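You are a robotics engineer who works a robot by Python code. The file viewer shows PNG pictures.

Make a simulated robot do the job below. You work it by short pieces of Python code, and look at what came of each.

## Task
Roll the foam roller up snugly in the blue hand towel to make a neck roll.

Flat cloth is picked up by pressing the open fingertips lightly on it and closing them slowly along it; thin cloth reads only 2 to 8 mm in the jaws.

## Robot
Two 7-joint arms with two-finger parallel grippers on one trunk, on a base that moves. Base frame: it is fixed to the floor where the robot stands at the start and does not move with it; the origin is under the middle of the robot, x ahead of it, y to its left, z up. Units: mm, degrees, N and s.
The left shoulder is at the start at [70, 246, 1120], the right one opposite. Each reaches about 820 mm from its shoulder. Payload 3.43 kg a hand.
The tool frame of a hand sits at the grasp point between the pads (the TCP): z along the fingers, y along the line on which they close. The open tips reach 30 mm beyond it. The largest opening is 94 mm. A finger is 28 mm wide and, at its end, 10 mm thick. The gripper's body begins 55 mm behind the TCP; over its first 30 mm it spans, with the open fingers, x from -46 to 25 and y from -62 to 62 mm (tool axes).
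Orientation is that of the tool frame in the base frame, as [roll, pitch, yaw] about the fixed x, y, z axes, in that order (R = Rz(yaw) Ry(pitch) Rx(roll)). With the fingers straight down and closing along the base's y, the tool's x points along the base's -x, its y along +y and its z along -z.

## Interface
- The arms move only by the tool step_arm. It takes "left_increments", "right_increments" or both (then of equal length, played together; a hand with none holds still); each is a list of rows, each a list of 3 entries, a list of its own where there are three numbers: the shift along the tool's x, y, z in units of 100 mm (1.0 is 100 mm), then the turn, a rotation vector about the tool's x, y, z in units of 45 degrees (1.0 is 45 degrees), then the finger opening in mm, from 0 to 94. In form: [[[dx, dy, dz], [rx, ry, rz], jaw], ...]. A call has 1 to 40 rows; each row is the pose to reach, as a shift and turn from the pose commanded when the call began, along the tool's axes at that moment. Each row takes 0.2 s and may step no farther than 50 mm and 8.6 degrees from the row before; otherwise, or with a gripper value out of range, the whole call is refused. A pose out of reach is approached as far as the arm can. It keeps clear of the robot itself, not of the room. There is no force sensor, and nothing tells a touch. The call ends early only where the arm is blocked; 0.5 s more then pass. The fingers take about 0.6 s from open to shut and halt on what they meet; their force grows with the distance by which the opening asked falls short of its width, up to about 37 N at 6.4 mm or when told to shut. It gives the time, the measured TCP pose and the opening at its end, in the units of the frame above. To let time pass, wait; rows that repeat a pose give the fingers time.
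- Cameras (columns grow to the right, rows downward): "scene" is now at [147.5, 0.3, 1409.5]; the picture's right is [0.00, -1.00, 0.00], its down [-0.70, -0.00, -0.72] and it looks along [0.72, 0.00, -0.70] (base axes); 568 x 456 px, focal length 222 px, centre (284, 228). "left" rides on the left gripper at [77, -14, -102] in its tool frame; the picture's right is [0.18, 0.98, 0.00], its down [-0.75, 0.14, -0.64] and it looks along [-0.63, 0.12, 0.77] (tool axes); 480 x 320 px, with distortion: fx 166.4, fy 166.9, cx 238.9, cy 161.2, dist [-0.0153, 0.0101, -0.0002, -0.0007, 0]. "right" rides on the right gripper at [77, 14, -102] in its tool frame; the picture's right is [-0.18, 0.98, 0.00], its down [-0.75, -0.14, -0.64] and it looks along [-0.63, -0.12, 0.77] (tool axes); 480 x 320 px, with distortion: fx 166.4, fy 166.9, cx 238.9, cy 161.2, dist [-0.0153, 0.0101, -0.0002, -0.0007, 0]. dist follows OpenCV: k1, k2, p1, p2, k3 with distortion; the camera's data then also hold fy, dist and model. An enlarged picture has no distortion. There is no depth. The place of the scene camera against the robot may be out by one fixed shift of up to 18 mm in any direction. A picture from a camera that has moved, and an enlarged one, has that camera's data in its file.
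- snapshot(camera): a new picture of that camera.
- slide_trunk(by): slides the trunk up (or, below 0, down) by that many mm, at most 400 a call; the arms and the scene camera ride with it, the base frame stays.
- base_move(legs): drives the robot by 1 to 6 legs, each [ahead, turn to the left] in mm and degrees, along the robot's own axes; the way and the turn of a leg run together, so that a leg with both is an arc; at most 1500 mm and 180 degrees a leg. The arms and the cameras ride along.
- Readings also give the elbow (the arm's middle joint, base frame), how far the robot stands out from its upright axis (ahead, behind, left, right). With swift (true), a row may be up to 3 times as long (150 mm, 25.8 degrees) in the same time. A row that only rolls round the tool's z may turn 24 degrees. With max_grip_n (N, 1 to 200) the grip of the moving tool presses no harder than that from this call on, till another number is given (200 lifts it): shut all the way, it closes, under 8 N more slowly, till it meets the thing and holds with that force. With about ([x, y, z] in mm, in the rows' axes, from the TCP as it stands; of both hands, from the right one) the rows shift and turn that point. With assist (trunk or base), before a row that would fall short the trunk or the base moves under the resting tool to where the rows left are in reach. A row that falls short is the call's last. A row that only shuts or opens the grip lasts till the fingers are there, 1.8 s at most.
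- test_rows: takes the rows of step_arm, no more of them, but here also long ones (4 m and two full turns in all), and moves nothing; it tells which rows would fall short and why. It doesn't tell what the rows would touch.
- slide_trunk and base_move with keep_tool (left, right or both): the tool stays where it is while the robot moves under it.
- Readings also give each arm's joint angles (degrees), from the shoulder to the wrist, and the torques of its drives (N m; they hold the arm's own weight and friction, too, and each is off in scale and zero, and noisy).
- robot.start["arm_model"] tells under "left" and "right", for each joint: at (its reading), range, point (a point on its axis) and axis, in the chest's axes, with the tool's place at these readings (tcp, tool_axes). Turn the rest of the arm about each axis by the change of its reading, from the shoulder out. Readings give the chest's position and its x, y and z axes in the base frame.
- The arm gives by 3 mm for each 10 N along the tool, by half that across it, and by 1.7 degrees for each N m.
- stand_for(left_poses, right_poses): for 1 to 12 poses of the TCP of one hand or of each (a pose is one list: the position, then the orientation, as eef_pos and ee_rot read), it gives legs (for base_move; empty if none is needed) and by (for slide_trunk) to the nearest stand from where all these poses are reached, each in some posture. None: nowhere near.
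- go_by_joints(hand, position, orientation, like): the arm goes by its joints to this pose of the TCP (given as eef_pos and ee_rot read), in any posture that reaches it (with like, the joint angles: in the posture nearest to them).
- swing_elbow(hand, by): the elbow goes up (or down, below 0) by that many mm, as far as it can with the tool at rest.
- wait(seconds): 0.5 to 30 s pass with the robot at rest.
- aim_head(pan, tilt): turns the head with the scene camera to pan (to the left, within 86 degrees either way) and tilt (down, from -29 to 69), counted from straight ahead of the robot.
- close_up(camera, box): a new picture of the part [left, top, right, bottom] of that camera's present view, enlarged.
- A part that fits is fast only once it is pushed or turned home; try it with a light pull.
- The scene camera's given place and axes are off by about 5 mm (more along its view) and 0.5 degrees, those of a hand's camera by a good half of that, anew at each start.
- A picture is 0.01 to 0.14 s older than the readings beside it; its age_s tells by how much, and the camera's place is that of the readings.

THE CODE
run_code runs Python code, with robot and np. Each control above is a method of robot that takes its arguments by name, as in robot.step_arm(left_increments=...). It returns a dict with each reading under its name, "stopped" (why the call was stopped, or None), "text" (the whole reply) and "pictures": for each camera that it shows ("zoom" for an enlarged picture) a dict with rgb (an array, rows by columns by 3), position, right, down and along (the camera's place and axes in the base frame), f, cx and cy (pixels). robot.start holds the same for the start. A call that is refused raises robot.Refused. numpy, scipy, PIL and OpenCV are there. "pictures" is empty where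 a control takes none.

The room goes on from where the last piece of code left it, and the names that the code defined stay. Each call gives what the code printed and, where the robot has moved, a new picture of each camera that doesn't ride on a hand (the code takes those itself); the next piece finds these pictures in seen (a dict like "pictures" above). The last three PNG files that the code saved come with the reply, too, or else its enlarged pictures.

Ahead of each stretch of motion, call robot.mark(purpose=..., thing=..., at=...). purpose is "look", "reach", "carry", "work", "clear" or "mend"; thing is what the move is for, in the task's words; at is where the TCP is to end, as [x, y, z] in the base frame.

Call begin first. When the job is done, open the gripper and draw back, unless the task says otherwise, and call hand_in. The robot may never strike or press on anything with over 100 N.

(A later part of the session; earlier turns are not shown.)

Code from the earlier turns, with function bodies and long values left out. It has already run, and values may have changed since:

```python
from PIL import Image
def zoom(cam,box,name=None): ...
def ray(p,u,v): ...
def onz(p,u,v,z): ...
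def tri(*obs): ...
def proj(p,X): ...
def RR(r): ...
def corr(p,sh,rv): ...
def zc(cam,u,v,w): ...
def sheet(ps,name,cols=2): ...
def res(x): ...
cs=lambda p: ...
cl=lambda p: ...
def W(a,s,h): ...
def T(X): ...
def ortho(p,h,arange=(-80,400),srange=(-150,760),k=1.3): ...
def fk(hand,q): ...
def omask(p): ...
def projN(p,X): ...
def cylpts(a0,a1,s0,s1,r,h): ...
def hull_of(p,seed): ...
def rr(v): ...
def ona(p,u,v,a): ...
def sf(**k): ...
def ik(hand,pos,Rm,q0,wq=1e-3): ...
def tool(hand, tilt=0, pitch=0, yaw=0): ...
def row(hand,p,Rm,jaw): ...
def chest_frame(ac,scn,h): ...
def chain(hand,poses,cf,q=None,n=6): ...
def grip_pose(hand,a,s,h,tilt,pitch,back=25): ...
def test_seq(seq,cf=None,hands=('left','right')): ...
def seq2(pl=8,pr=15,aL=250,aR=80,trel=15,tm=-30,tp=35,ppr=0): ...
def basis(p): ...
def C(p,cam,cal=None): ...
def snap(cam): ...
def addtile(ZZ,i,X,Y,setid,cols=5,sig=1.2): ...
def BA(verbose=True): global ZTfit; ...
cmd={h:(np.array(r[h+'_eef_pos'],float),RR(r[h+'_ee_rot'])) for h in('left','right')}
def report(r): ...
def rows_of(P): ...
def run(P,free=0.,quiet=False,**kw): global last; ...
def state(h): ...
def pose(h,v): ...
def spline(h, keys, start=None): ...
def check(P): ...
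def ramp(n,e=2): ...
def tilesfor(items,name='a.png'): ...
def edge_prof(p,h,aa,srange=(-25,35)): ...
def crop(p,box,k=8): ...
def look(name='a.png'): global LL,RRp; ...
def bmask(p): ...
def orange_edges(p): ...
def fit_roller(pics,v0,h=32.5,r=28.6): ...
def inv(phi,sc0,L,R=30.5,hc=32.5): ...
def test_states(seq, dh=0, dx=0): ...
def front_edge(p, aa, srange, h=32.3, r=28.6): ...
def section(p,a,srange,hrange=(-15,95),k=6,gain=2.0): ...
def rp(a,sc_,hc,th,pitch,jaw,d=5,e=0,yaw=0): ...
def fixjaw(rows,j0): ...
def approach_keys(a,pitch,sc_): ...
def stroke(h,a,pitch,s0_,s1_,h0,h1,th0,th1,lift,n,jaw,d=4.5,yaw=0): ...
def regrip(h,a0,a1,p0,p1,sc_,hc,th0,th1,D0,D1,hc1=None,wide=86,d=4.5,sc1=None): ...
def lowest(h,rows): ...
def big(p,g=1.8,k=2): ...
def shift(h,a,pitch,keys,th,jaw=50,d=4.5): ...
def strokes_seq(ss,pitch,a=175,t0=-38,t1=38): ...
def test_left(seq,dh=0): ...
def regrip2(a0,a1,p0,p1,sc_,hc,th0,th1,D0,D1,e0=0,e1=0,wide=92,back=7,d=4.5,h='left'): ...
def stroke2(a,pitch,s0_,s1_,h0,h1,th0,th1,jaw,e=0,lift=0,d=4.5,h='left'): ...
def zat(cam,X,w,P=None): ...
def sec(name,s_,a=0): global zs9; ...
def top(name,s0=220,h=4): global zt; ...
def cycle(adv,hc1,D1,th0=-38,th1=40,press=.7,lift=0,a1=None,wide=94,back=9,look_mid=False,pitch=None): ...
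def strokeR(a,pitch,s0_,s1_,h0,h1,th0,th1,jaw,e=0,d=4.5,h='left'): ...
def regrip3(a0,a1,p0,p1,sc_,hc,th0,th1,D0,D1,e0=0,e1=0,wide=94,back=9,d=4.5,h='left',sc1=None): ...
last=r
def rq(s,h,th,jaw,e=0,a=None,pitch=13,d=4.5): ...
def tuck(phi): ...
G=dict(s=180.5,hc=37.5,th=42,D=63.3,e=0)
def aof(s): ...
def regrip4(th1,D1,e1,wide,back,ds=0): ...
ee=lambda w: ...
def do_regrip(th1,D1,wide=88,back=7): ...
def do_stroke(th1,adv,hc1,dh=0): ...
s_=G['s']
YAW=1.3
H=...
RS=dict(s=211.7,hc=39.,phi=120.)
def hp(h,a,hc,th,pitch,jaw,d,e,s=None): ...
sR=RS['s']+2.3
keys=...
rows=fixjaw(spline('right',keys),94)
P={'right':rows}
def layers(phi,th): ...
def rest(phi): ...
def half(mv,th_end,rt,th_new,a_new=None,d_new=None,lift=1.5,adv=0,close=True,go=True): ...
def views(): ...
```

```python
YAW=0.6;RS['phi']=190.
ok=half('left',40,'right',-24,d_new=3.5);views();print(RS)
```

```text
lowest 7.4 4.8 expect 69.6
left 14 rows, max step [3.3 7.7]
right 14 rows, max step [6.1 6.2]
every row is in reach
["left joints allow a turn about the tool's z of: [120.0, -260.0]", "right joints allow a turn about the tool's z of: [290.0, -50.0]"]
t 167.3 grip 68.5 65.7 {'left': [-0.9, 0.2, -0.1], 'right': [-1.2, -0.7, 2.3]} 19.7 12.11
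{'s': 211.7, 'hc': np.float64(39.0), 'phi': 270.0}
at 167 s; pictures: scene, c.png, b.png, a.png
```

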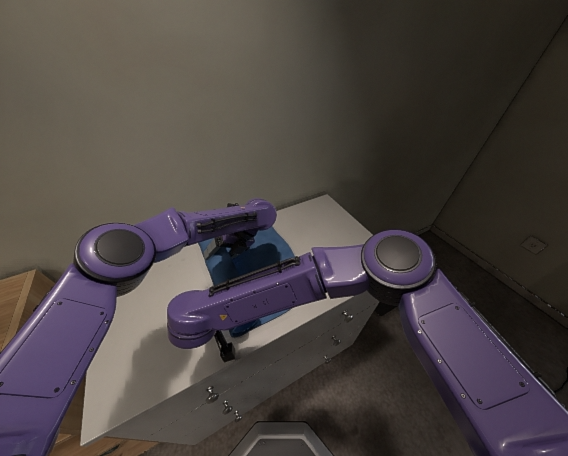

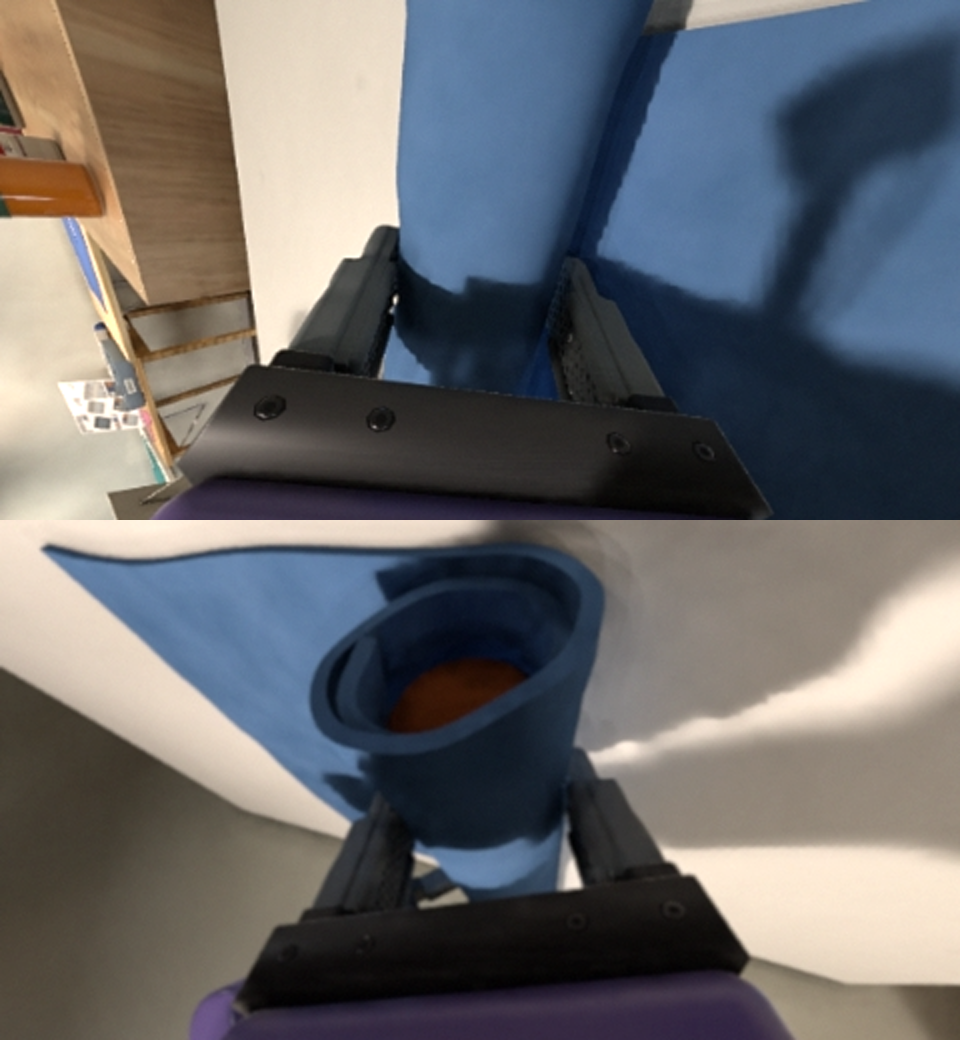

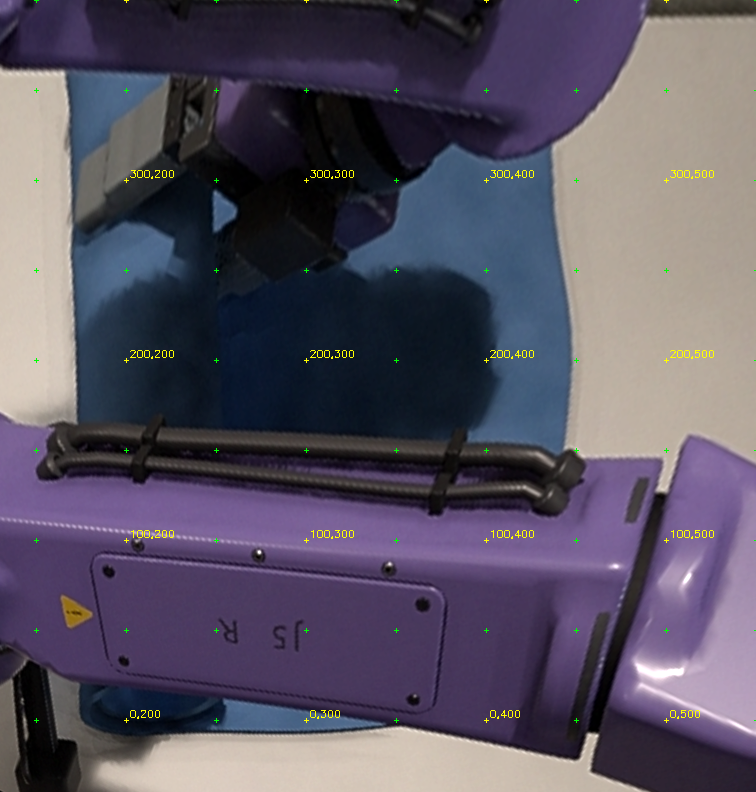

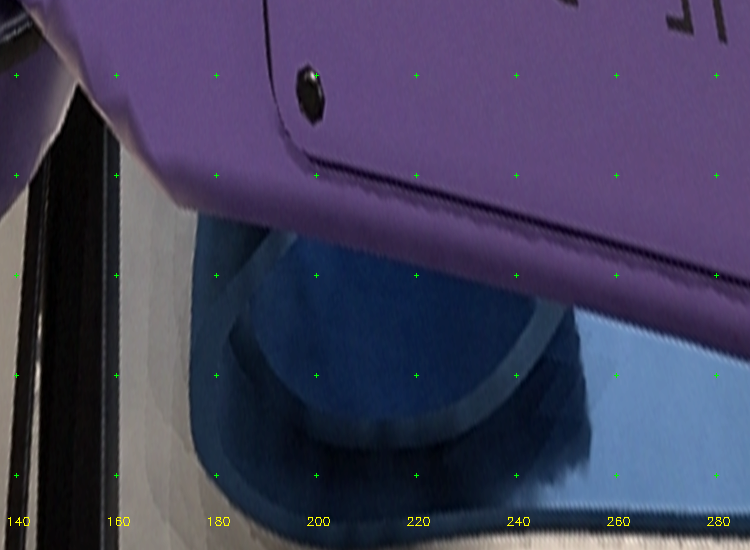

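```python
RS['phi']=275.
cmd['right']=(cmd['right'][0]+np.array([0,0,1.0]),cmd['right'][1]);H['right']['d']-=1.0
ok=half('right',40,'left',-40)
im1=sec(None,RS['s'],-1);top('b.png',130)
if ok:
    ok=half('left',40,'right',-24,d_new=3.5)
look('c.png');Image.fromarray(im1).save('a.png');print(RS)
```

```text
lowest 9.2 3.6 expect 69.6
right 14 rows, max step [2.6 6.2]
left 14 rows, max step [6.5 7.7]
every row is in reach
["left joints allow a turn about the tool's z of: [70.0, -360.0]", "right joints allow a turn about the tool's z of: [350.0, -50.0]"]
t 176.7 grip 68.7 68.2 {'left': [-0.2, 0.9, -0.6], 'right': [-0.4, 0.8, 1.4]} 14.49 12.25
lowest 9.0 5.5 expect 69.6
left 14 rows, max step [3.9 7.7]
right 14 rows, max step [7.1 6.2]
every row is in reach
["left joints allow a turn about the tool's z of: [120.0, -260.0]", "right joints allow a turn about the tool's z of: [300.0, -50.0]"]
t 181.5 grip 68.5 68.6 {'left': [-0.4, 0.3, 0.2], 'right': [-0.1, -0.1, 0.8]} 19.26 11.58
{'s': 211.7, 'hc': np.float64(42.8), 'phi': 419.0}
at 182 s; pictures: scene, b.png, c.png, a.png
```

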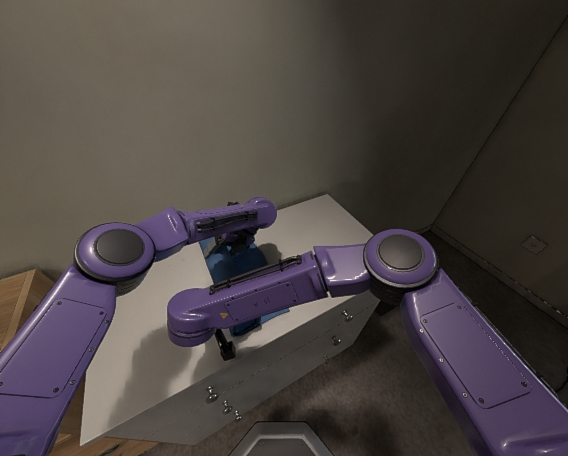

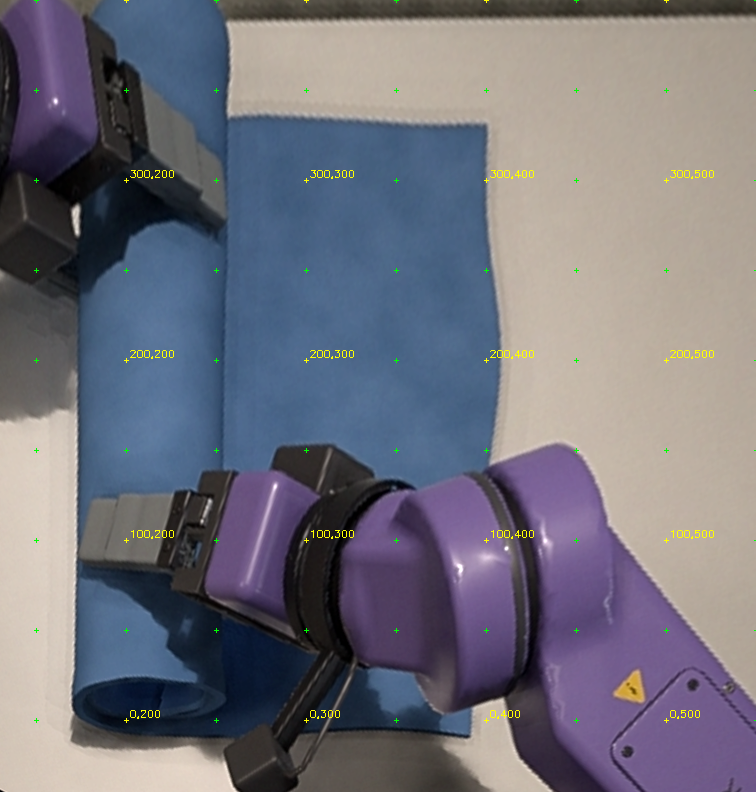

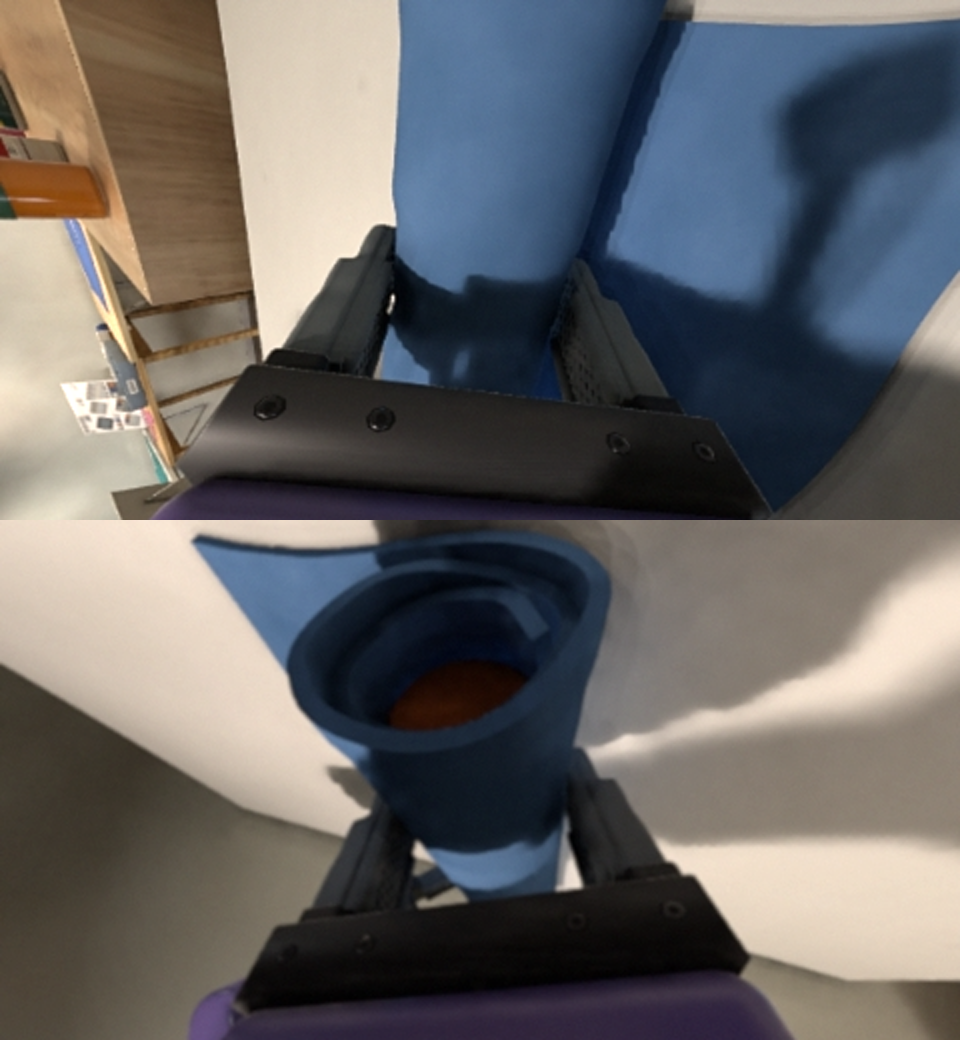

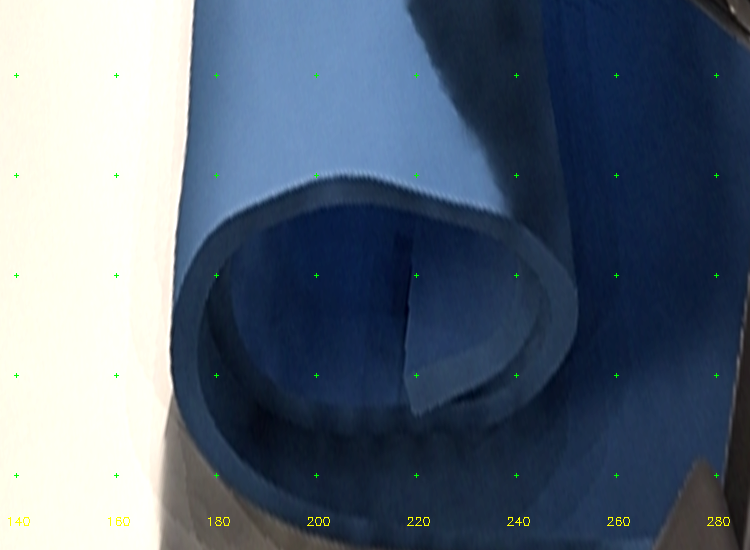

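```python
RS['phi']=425.
ok=half('right',40,'left',-40)
im1=sec(None,RS['s'],-6);top('b.png',130)
if ok:
    ok=half('left',40,'right',-24,d_new=3.5)
look('c.png');Image.fromarray(im1).save('a.png');print(RS)
```

```text
lowest 11.7 4.9 expect 72.8
right 14 rows, max step [2.5 6.2]
left 14 rows, max step [6.7 7.7]
every row is in reach
["left joints allow a turn about the tool's z of: [70.0, -360.0]", "right joints allow a turn about the tool's z of: [350.0, -50.0]"]
t 186.3 grip 71.5 68.7 {'left': [0.5, 0.9, -0.4], 'right': [-0.4, -0.0, 0.8]} 14.1 12.43
lowest 11.2 8.0 expect 72.8
left 14 rows, max step [3.3 7.7]
right 14 rows, max step [6.4 6.2]
every row is in reach
["left joints allow a turn about the tool's z of: [120.0, -250.0]", "right joints allow a turn about the tool's z of: [300.0, -40.0]"]
t 195.7 grip 71.3 71.3 {'left': [-1.5, 1.1, 1.1], 'right': [-0.2, 1.0, 0.3]} 19.86 11.66
{'s': 211.7, 'hc': np.float64(42.8), 'phi': 569.0}
at 196 s; pictures: scene, b.png, c.png, a.png
```

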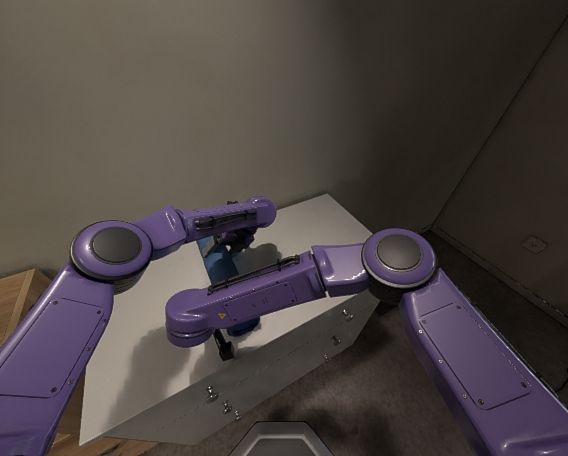

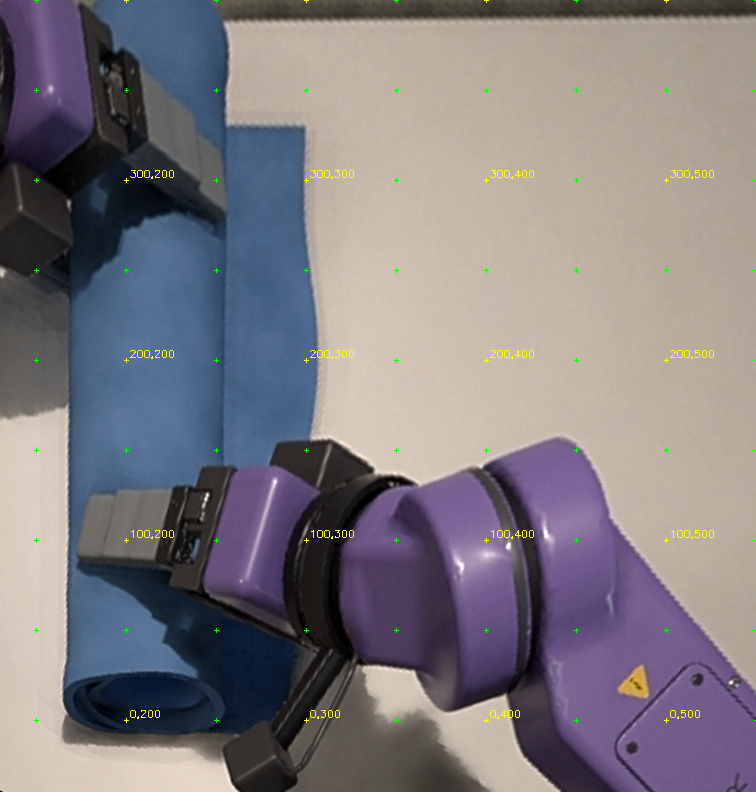

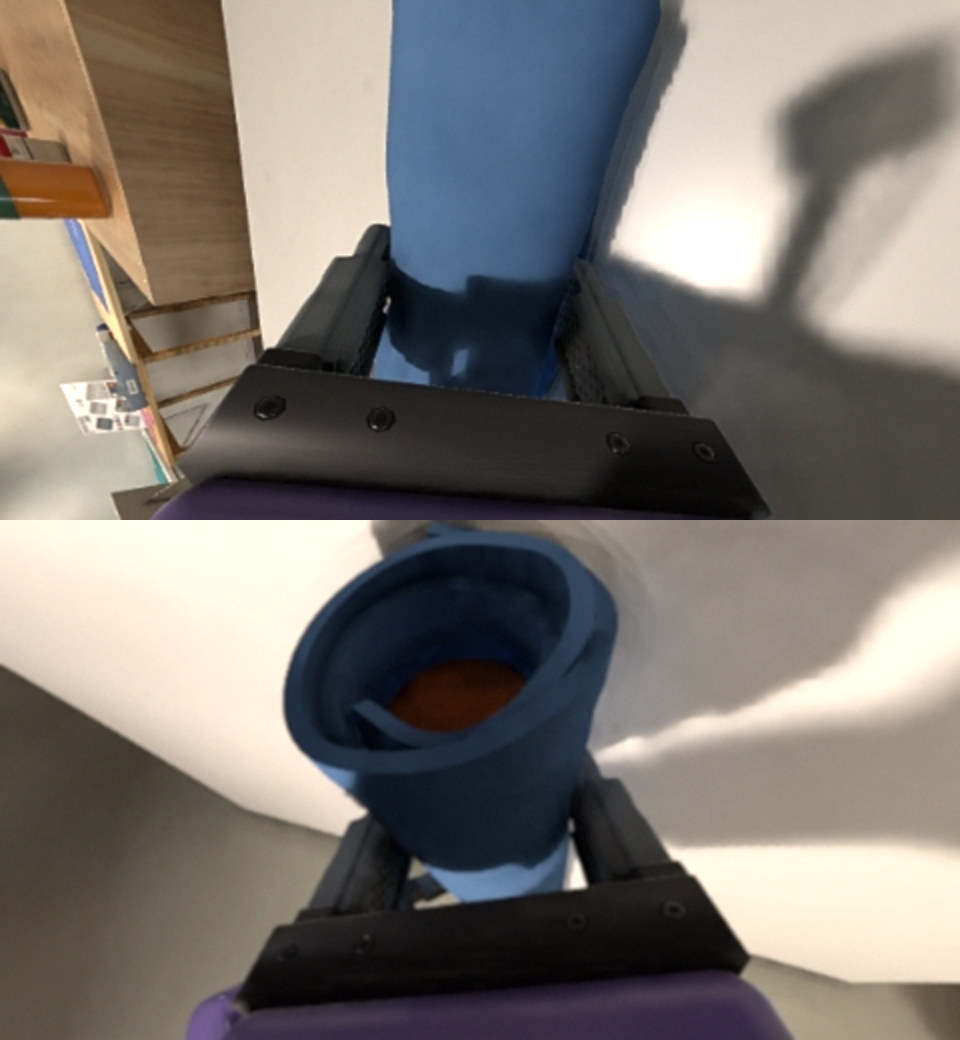

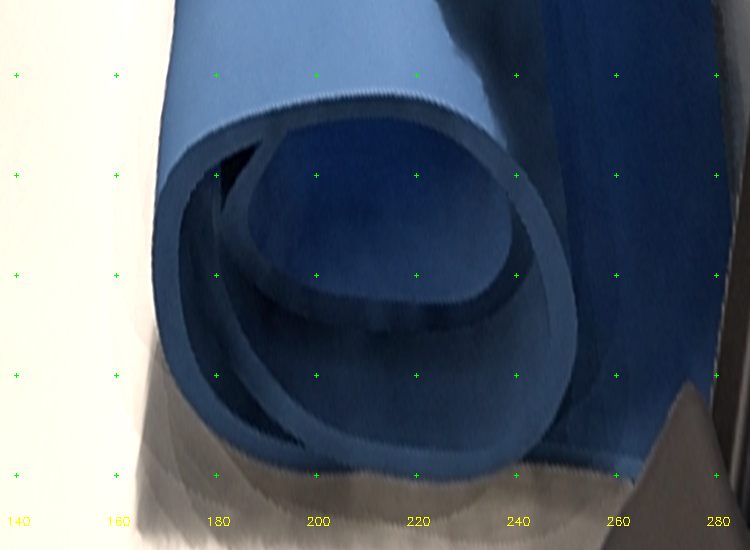

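```python
zr14=C(zoom('right',[120,0,340,147]),'right');Image.fromarray(big(zr14,1.7,2)).save('a.png')
zs14=zat('scene',W(-5,212,25),96)
sheet([section(zs14,-7,(140,290),(-30,95),k=4,gain=1.8),section(zr14,-7,(140,290),(-30,95),k=4,gain=1.8)],'b.png')
zl14=C(zoom('left',[230,0,400,200]),'left');Image.fromarray(ortho(zl14,2,(150,360),(190,290),4)).save('c.png')
print(T(zr14['position']),T(zl14['position']))
```

```text
[-60.25311867 166.20665436 112.57219583] [282.14829078 288.62248572 159.41639975]
at 196 s; pictures: a.png, b.png, c.png
```

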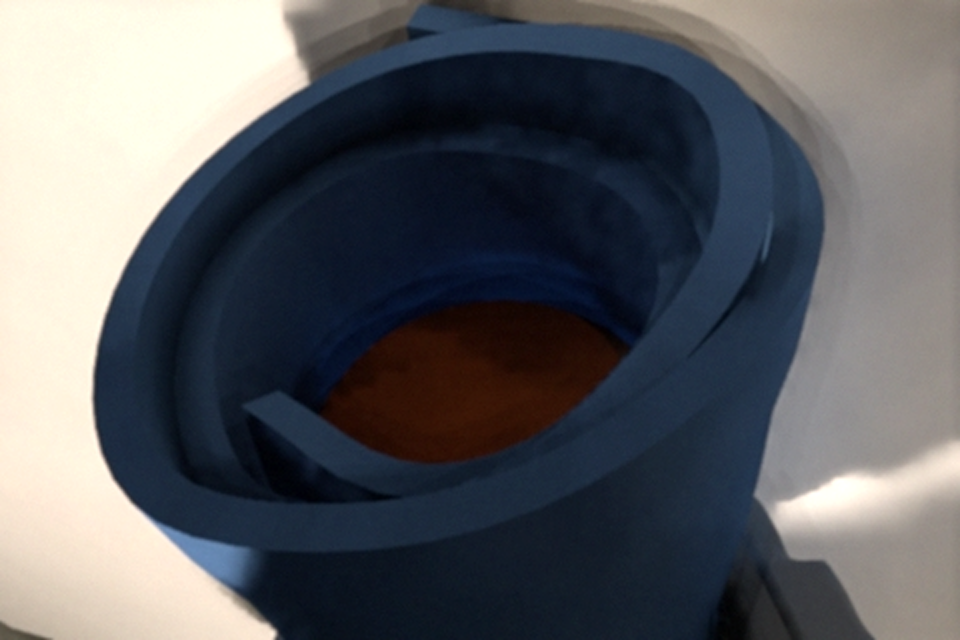

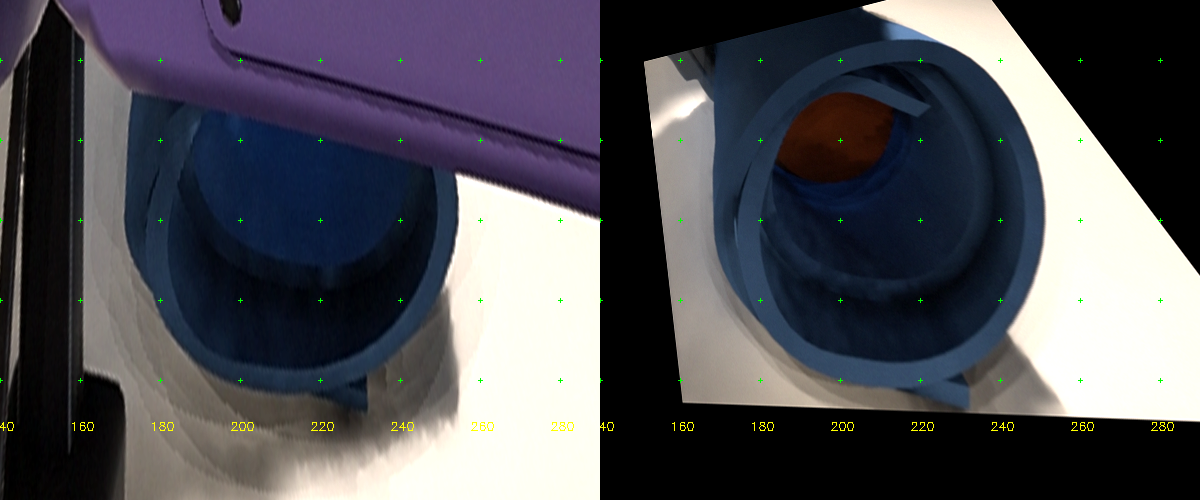

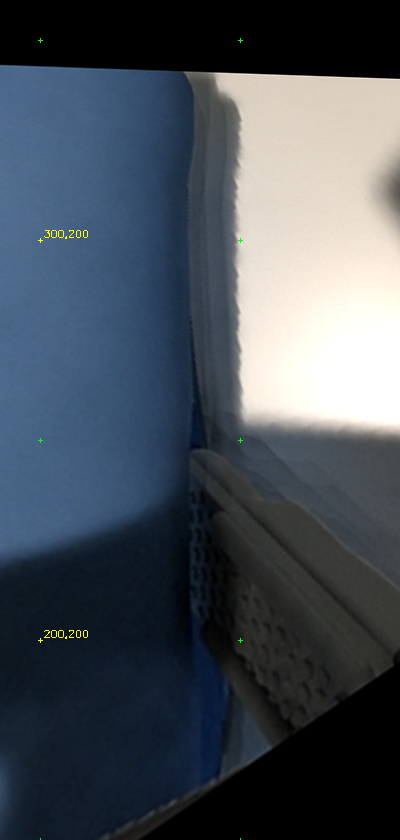

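```python
Lh=H['left'];Rh=H['right']
sL=RS['s']-(238-172)*np.tan(np.radians(YAW))
keysL=[(1,rp(238,sL,42.8,39,13,88,-2,Lh['e']-1,YAW)),(2,rp(238,sL,43,37,13,94,-22,-1,YAW)),(3,rp(238,sL,44,33,13,94,-52,-3,YAW)),(5,[236,245,150,22,12,0,94]),(9,[220,150,215,5,9,0,94]),(13,[200,70,228,0,6,0,94]),(14,[198,64,228,0,6,0,94])]
rowsL=[(cmd['left'][0],cmd['left'][1],Lh['D']+8)]+fixjaw(spline('left',keysL),Lh['D']+8)
rowsL=[(p,Rm,94. if w>90 else w) for p,Rm,w in rowsL]
U=ramp(11,1.5)
rowsR=[(cmd['right'][0],cmd['right'][1],Rh['jaw'])]*4+[hp('right',70,np.interp(u,[0,.2,.65,1],[42.8,41,41,38.8]),-24+70*u,26,Rh['jaw'],Rh['d'],Rh['e'],RS['s']+47*u) for u in U]
P={'left':rowsL,'right':rowsR};print(np.array(lowest('right',rowsR)),[round(q[2]) for q in rowsL])
if check(P):
    robot.mark(purpose='work',thing='foam roller in the towel',at=rowsR[-1][0].round().tolist())
    r=run(P);RS['s']+=47;RS['hc']=38.8;Rh['th']=46
    sec('a.png',RS['s'],-8);top('b.png',130);look('c.png')
```

```text
[19.5 19.5 19.5 19.5 21.2 24.9 29.3 33.7 29.  24.6 20.4 15.9 11.7  8.
  6.3] [80, 88, 94, 94, 94, 94, 94, 94, 94, 94, 94, 94, 94, 94, 94]
left 15 rows, max step [37.1  5.6]
right 15 rows, max step [7.6 7. ]
every row is in reach
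left tcp [194.6  65.6 258. ] tip [197.6  65.6 228.1] err [-0.3  1.6  0.2] rot err [-0.1 -0.3 -0.2] w 94.1 q [130.0, 63.0, 67.0, 105.0, -35.0, -118.0, -74.0] tau [13.22, -6.11, 7.57, -4.95, 0.06, -0.06, 0.35]
right tcp [ 56.2 277.4  58.2] tip [ 69.2 257.9  39.4] err [-0.8  1.8  1.9] rot err [ 0.  -0.1 -0.1] w 71.3 q [56.0, 34.0, 108.0, 107.0, 67.0, 54.0, -151.0] tau [12.5, 0.15, 9.01, 3.36, 0.5, -0.85, 0.04]
t 199.6 stopped None chest z 1119.1
["left joints allow a turn about the tool's z of: [130.0, -330.0]", "right joints allow a turn about the tool's z of: [350.0, -20.0]"]
at 200 s; pictures: scene, a.png, b.png, c.png
```

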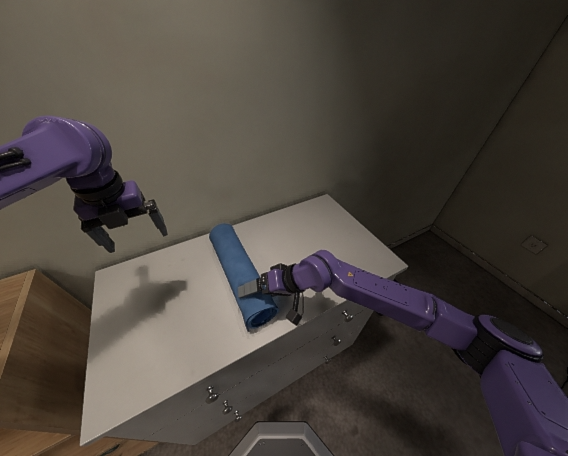

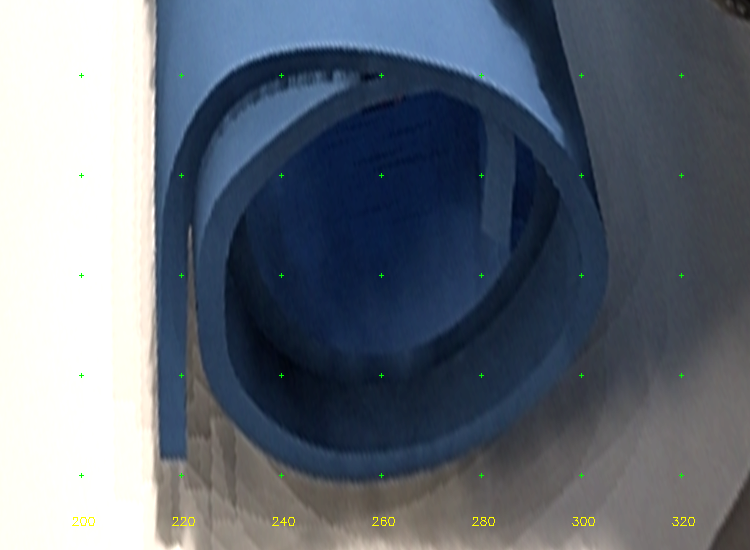

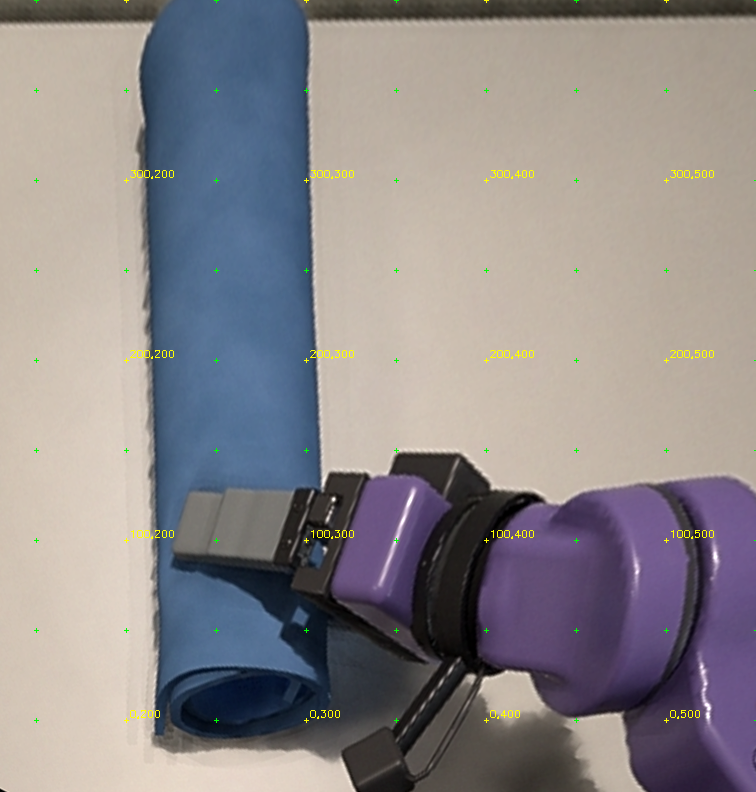

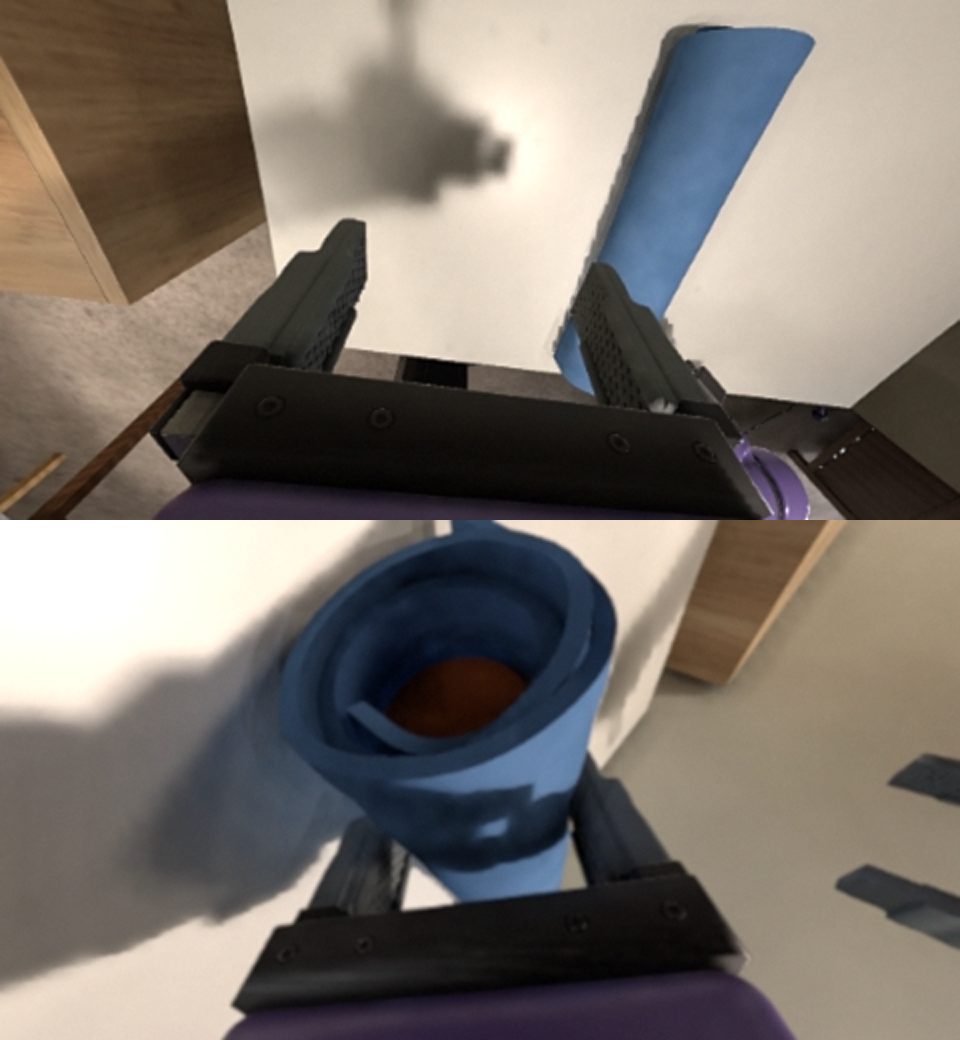

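```python
zl15=C(zoom('left',[265,0,420,200]),'left');Image.fromarray(big(zl15,1.4,3)[:,330:1110]).save('a.png')
zs15=zat('scene',W(160,250,20),170)
sheet([ortho(zl15,0,(-30,370),(170,320),2.5),ortho(zs15,0,(-30,370),(170,320),2.5)],'b.png');print(T(zl15['position']),T(zs15['position']))
zl16=C(zoom('left',[320,0,416,64]),'left');Image.fromarray(big(zl16,1.6,2)).save('c.png')
```

```text
[258.38901479  50.87606191 365.47635783] [-244.62470949  199.11214275  592.38193317]
at 200 s; pictures: a.png, b.png, c.png
```

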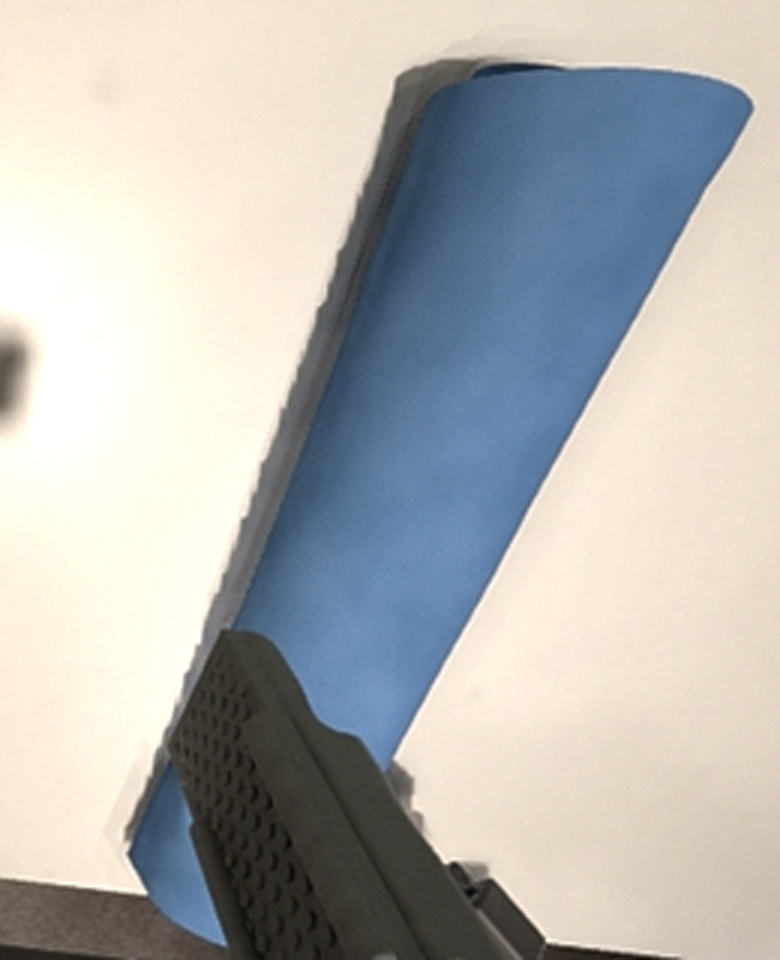

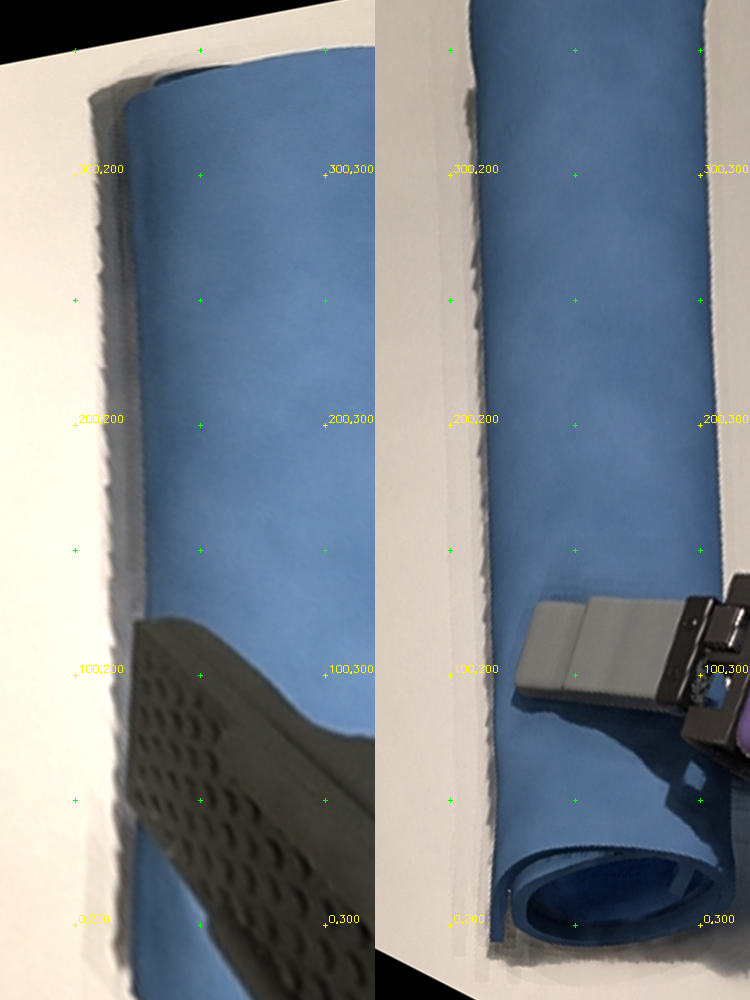

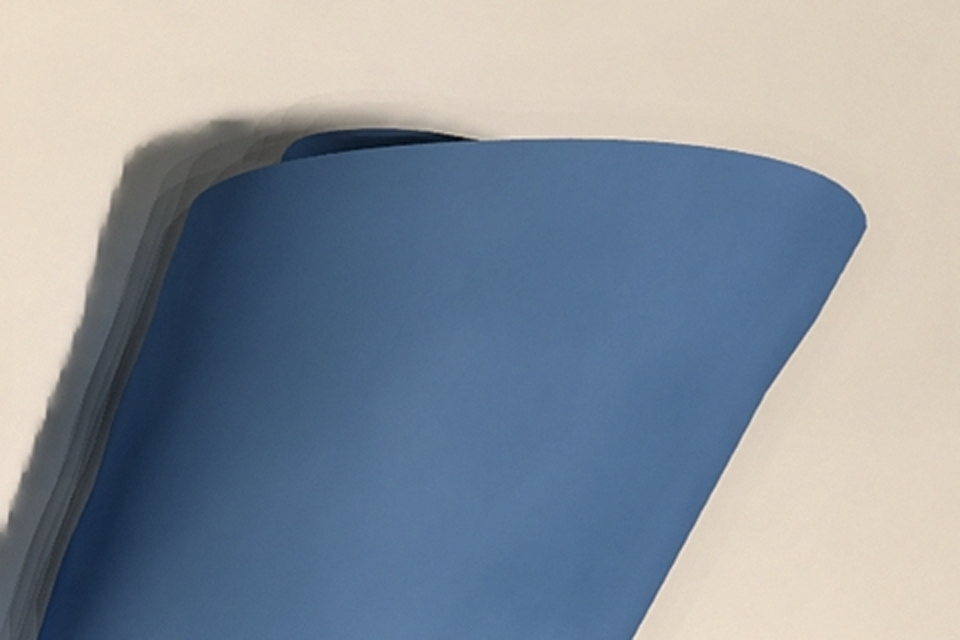

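```python
sR=RS['s']-(70-172)*np.tan(np.radians(YAW));e=Rh['e']
keys=[(1,rp(70,sR,40,46,26,86,-1,e-3,YAW)),(2,rp(69,sR,40,45.5,26,94,-14,e-6,YAW)),(4,rp(62,sR,40,43,25,94,-58,e-8,YAW)),(8,[10,385,170,20,14,-7,94]),(11,[-25,440,222,6,8,-12,94]),(12,[-28,445,226,5,7,-12,94])]
rows=[(cmd['right'][0],cmd['right'][1],78.5)]+[(p,Rm,94. if w>90 else w) for p,Rm,w in spline('right',keys)]
P={'right':rows};print(np.array(lowest('right',rows)))
if check(P):
    robot.mark(purpose='clear',thing='foam roller in the towel',at=rows[-1][0].round().tolist())
    r=run(P)
    sec('a.png',RS['s'],-8);top('b.png',130);look('c.png')
```

```text
[  1.1   4.9  13.5  29.8  49.   71.1  96.9 124.  149.4 175.2 200.  215.1
 220.2]
right 13 rows, max step [35.1  7.6]
every row is in reach
left tcp [194.7  65.7 258. ] tip [197.6  65.7 228.1] err [-0.2  1.7  0.2] rot err [ 0.  -0.3 -0.2] w 94.1 q [130.0, 63.0, 67.0, 105.0, -35.0, -118.0, -74.0] tau [13.21, -5.39, 7.27, -4.56, -0.04, 0.08, 0.38]
right tcp [-31.6 445.7 256.5] tip [-27.4 443.8 226.8] err [ 0.5 -1.1  0.8] rot err [0.2 0.1 0.1] w 93.6 q [105.0, 47.0, 98.0, 110.0, 65.0, 117.0, -169.0] tau [12.56, -0.11, 7.96, -1.58, -0.08, -0.02, 0.04]
t 202.8 stopped None chest z 1119.2
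["right joints allow a turn about the tool's z of: [360.0, 0.0]"]
at 204 s; pictures: scene, a.png, b.png, c.png
```

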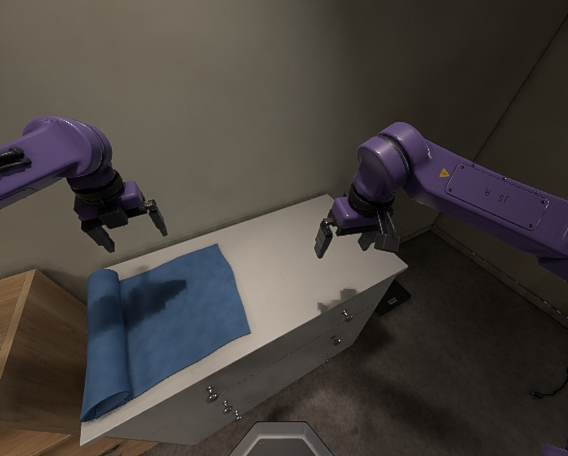

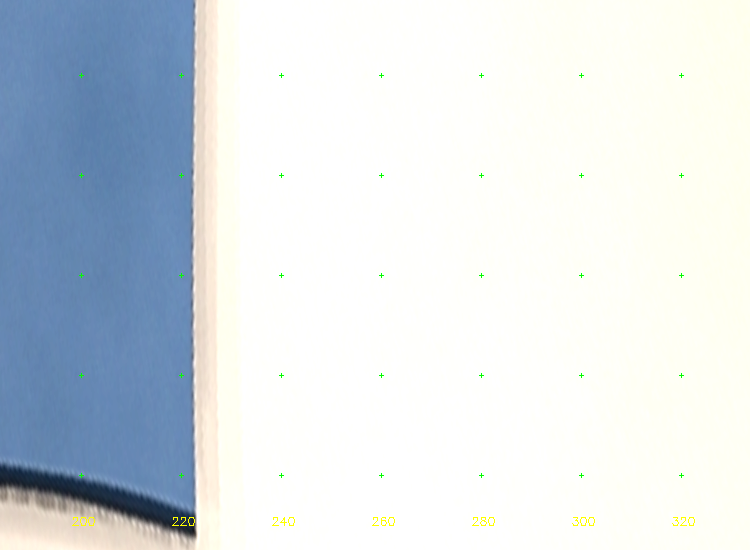

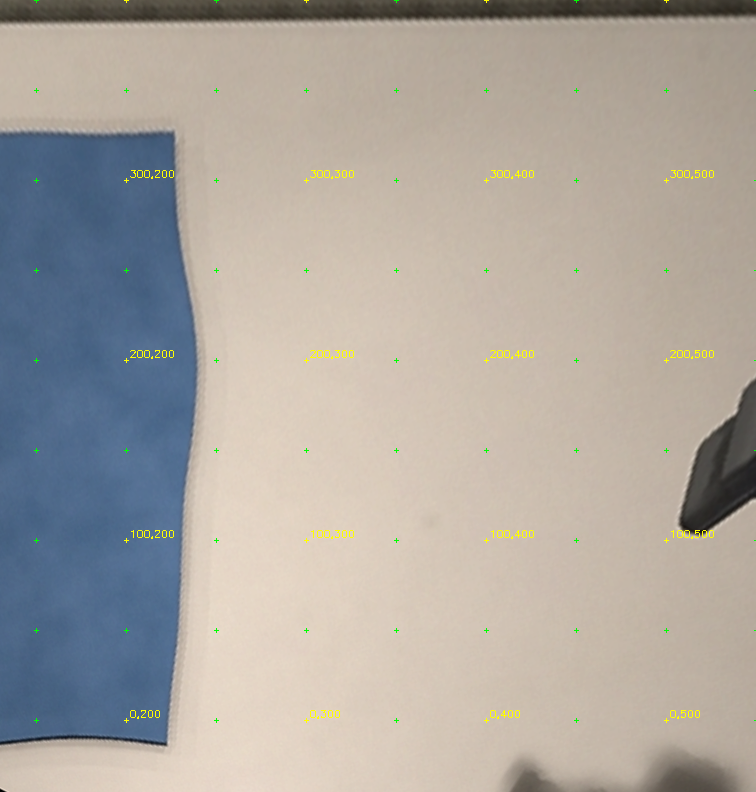

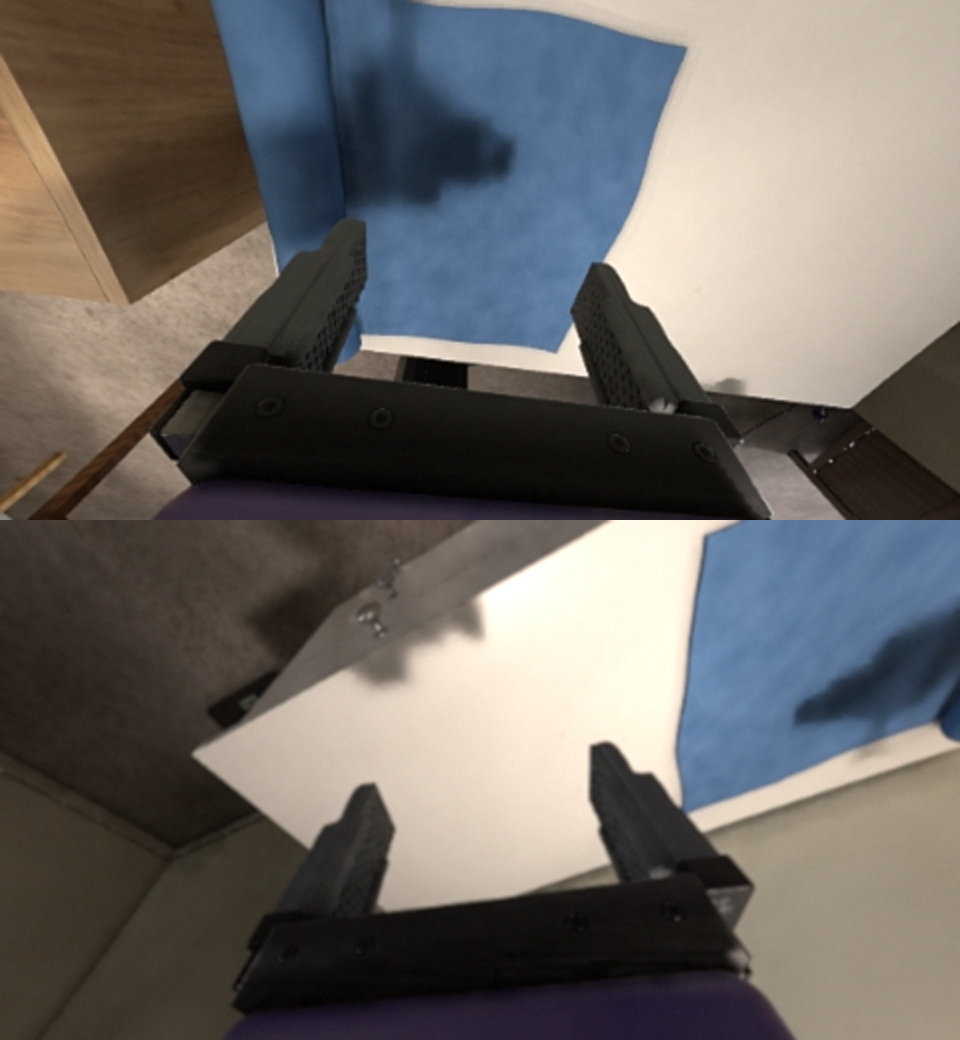

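```python
r_=robot.snapshot(camera='scene');print(r_['text'][:200]);S_=r_['pictures']['scene']
Image.fromarray(S_['rgb']).save('c.png')
zt=zat('scene',W(120,20,10),260);Image.fromarray(ortho(zt,4,(-70,400),(-200,260),1.8)).save('b.png')
sec('a.png',-105,-10)
print(last['t'],r_.get('t'))
```

```text
taken
202.8 None
at 204 s; pictures: c.png, b.png, a.png
```

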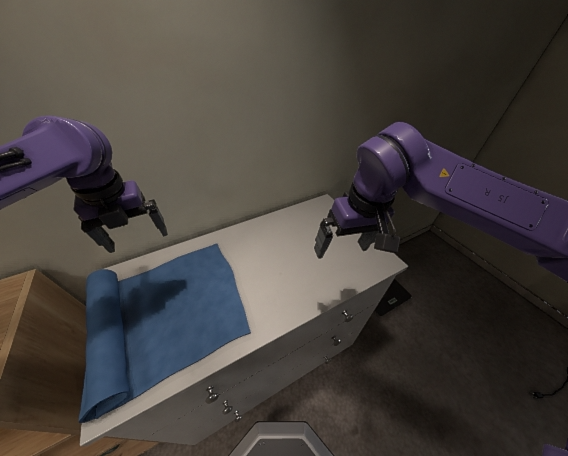

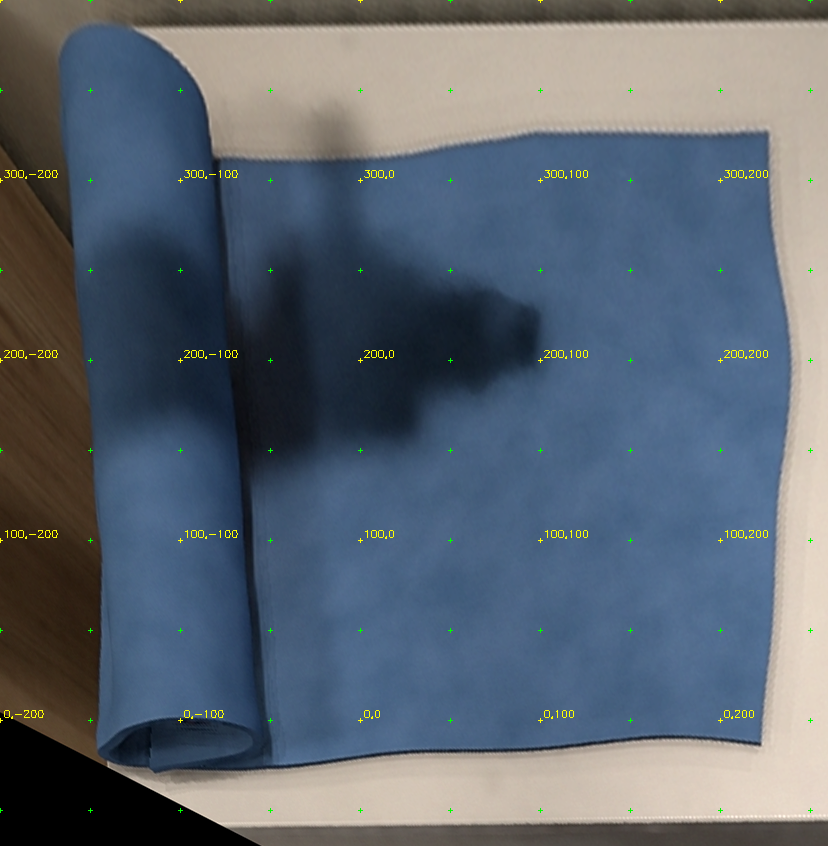

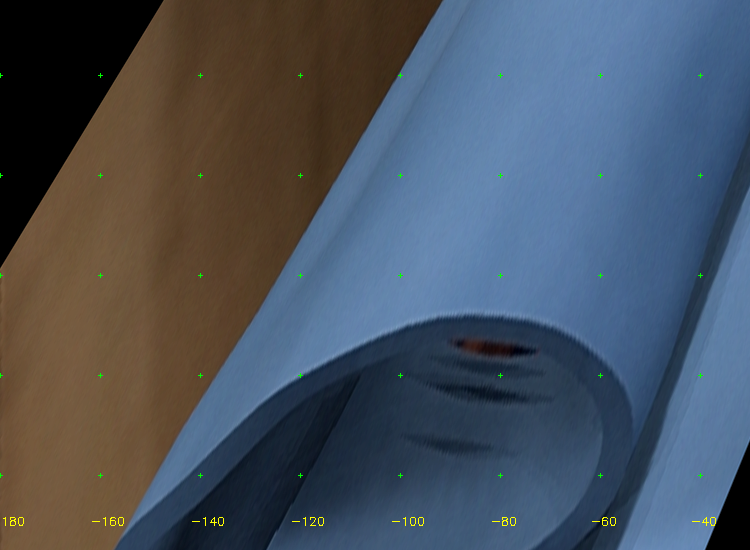

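```python
v=state('right');print(v.round(1))
keys=[(2,v+[12,-18,-14,-.5,1,-1,0]),(6,[105,275,105,1,15,-21,60]),(9,[152,203,30,0,20,-25,40]),(11,[156,198,9,0,20,-25,40]),(12,[156,198,4,0,20,-25,40])]
P={'right':fixjaw(spline('right',keys),94)}
print(test_states([(None,keys[2][1]),(None,[160,350,4,0,20,-30,40]),(None,[164,505,4,0,20,-35,40]),(None,[100,490,150,0,15,-30,90])]))
if check(P):
    robot.mark(purpose='mend',thing='blue hand towel',at=P['right'][-1][0].round().tolist())
    r=run(P)
    Image.fromarray(big(zoom('right',[165,70,315,170]),1.6,2)).save('a.png')
```

```text
[-28. 445. 226.   5.   7. -12.  94.]
every row is in reach
right 12 rows, max step [67.9  3.4]
every row is in reach
at 204 s; pictures: scene
```

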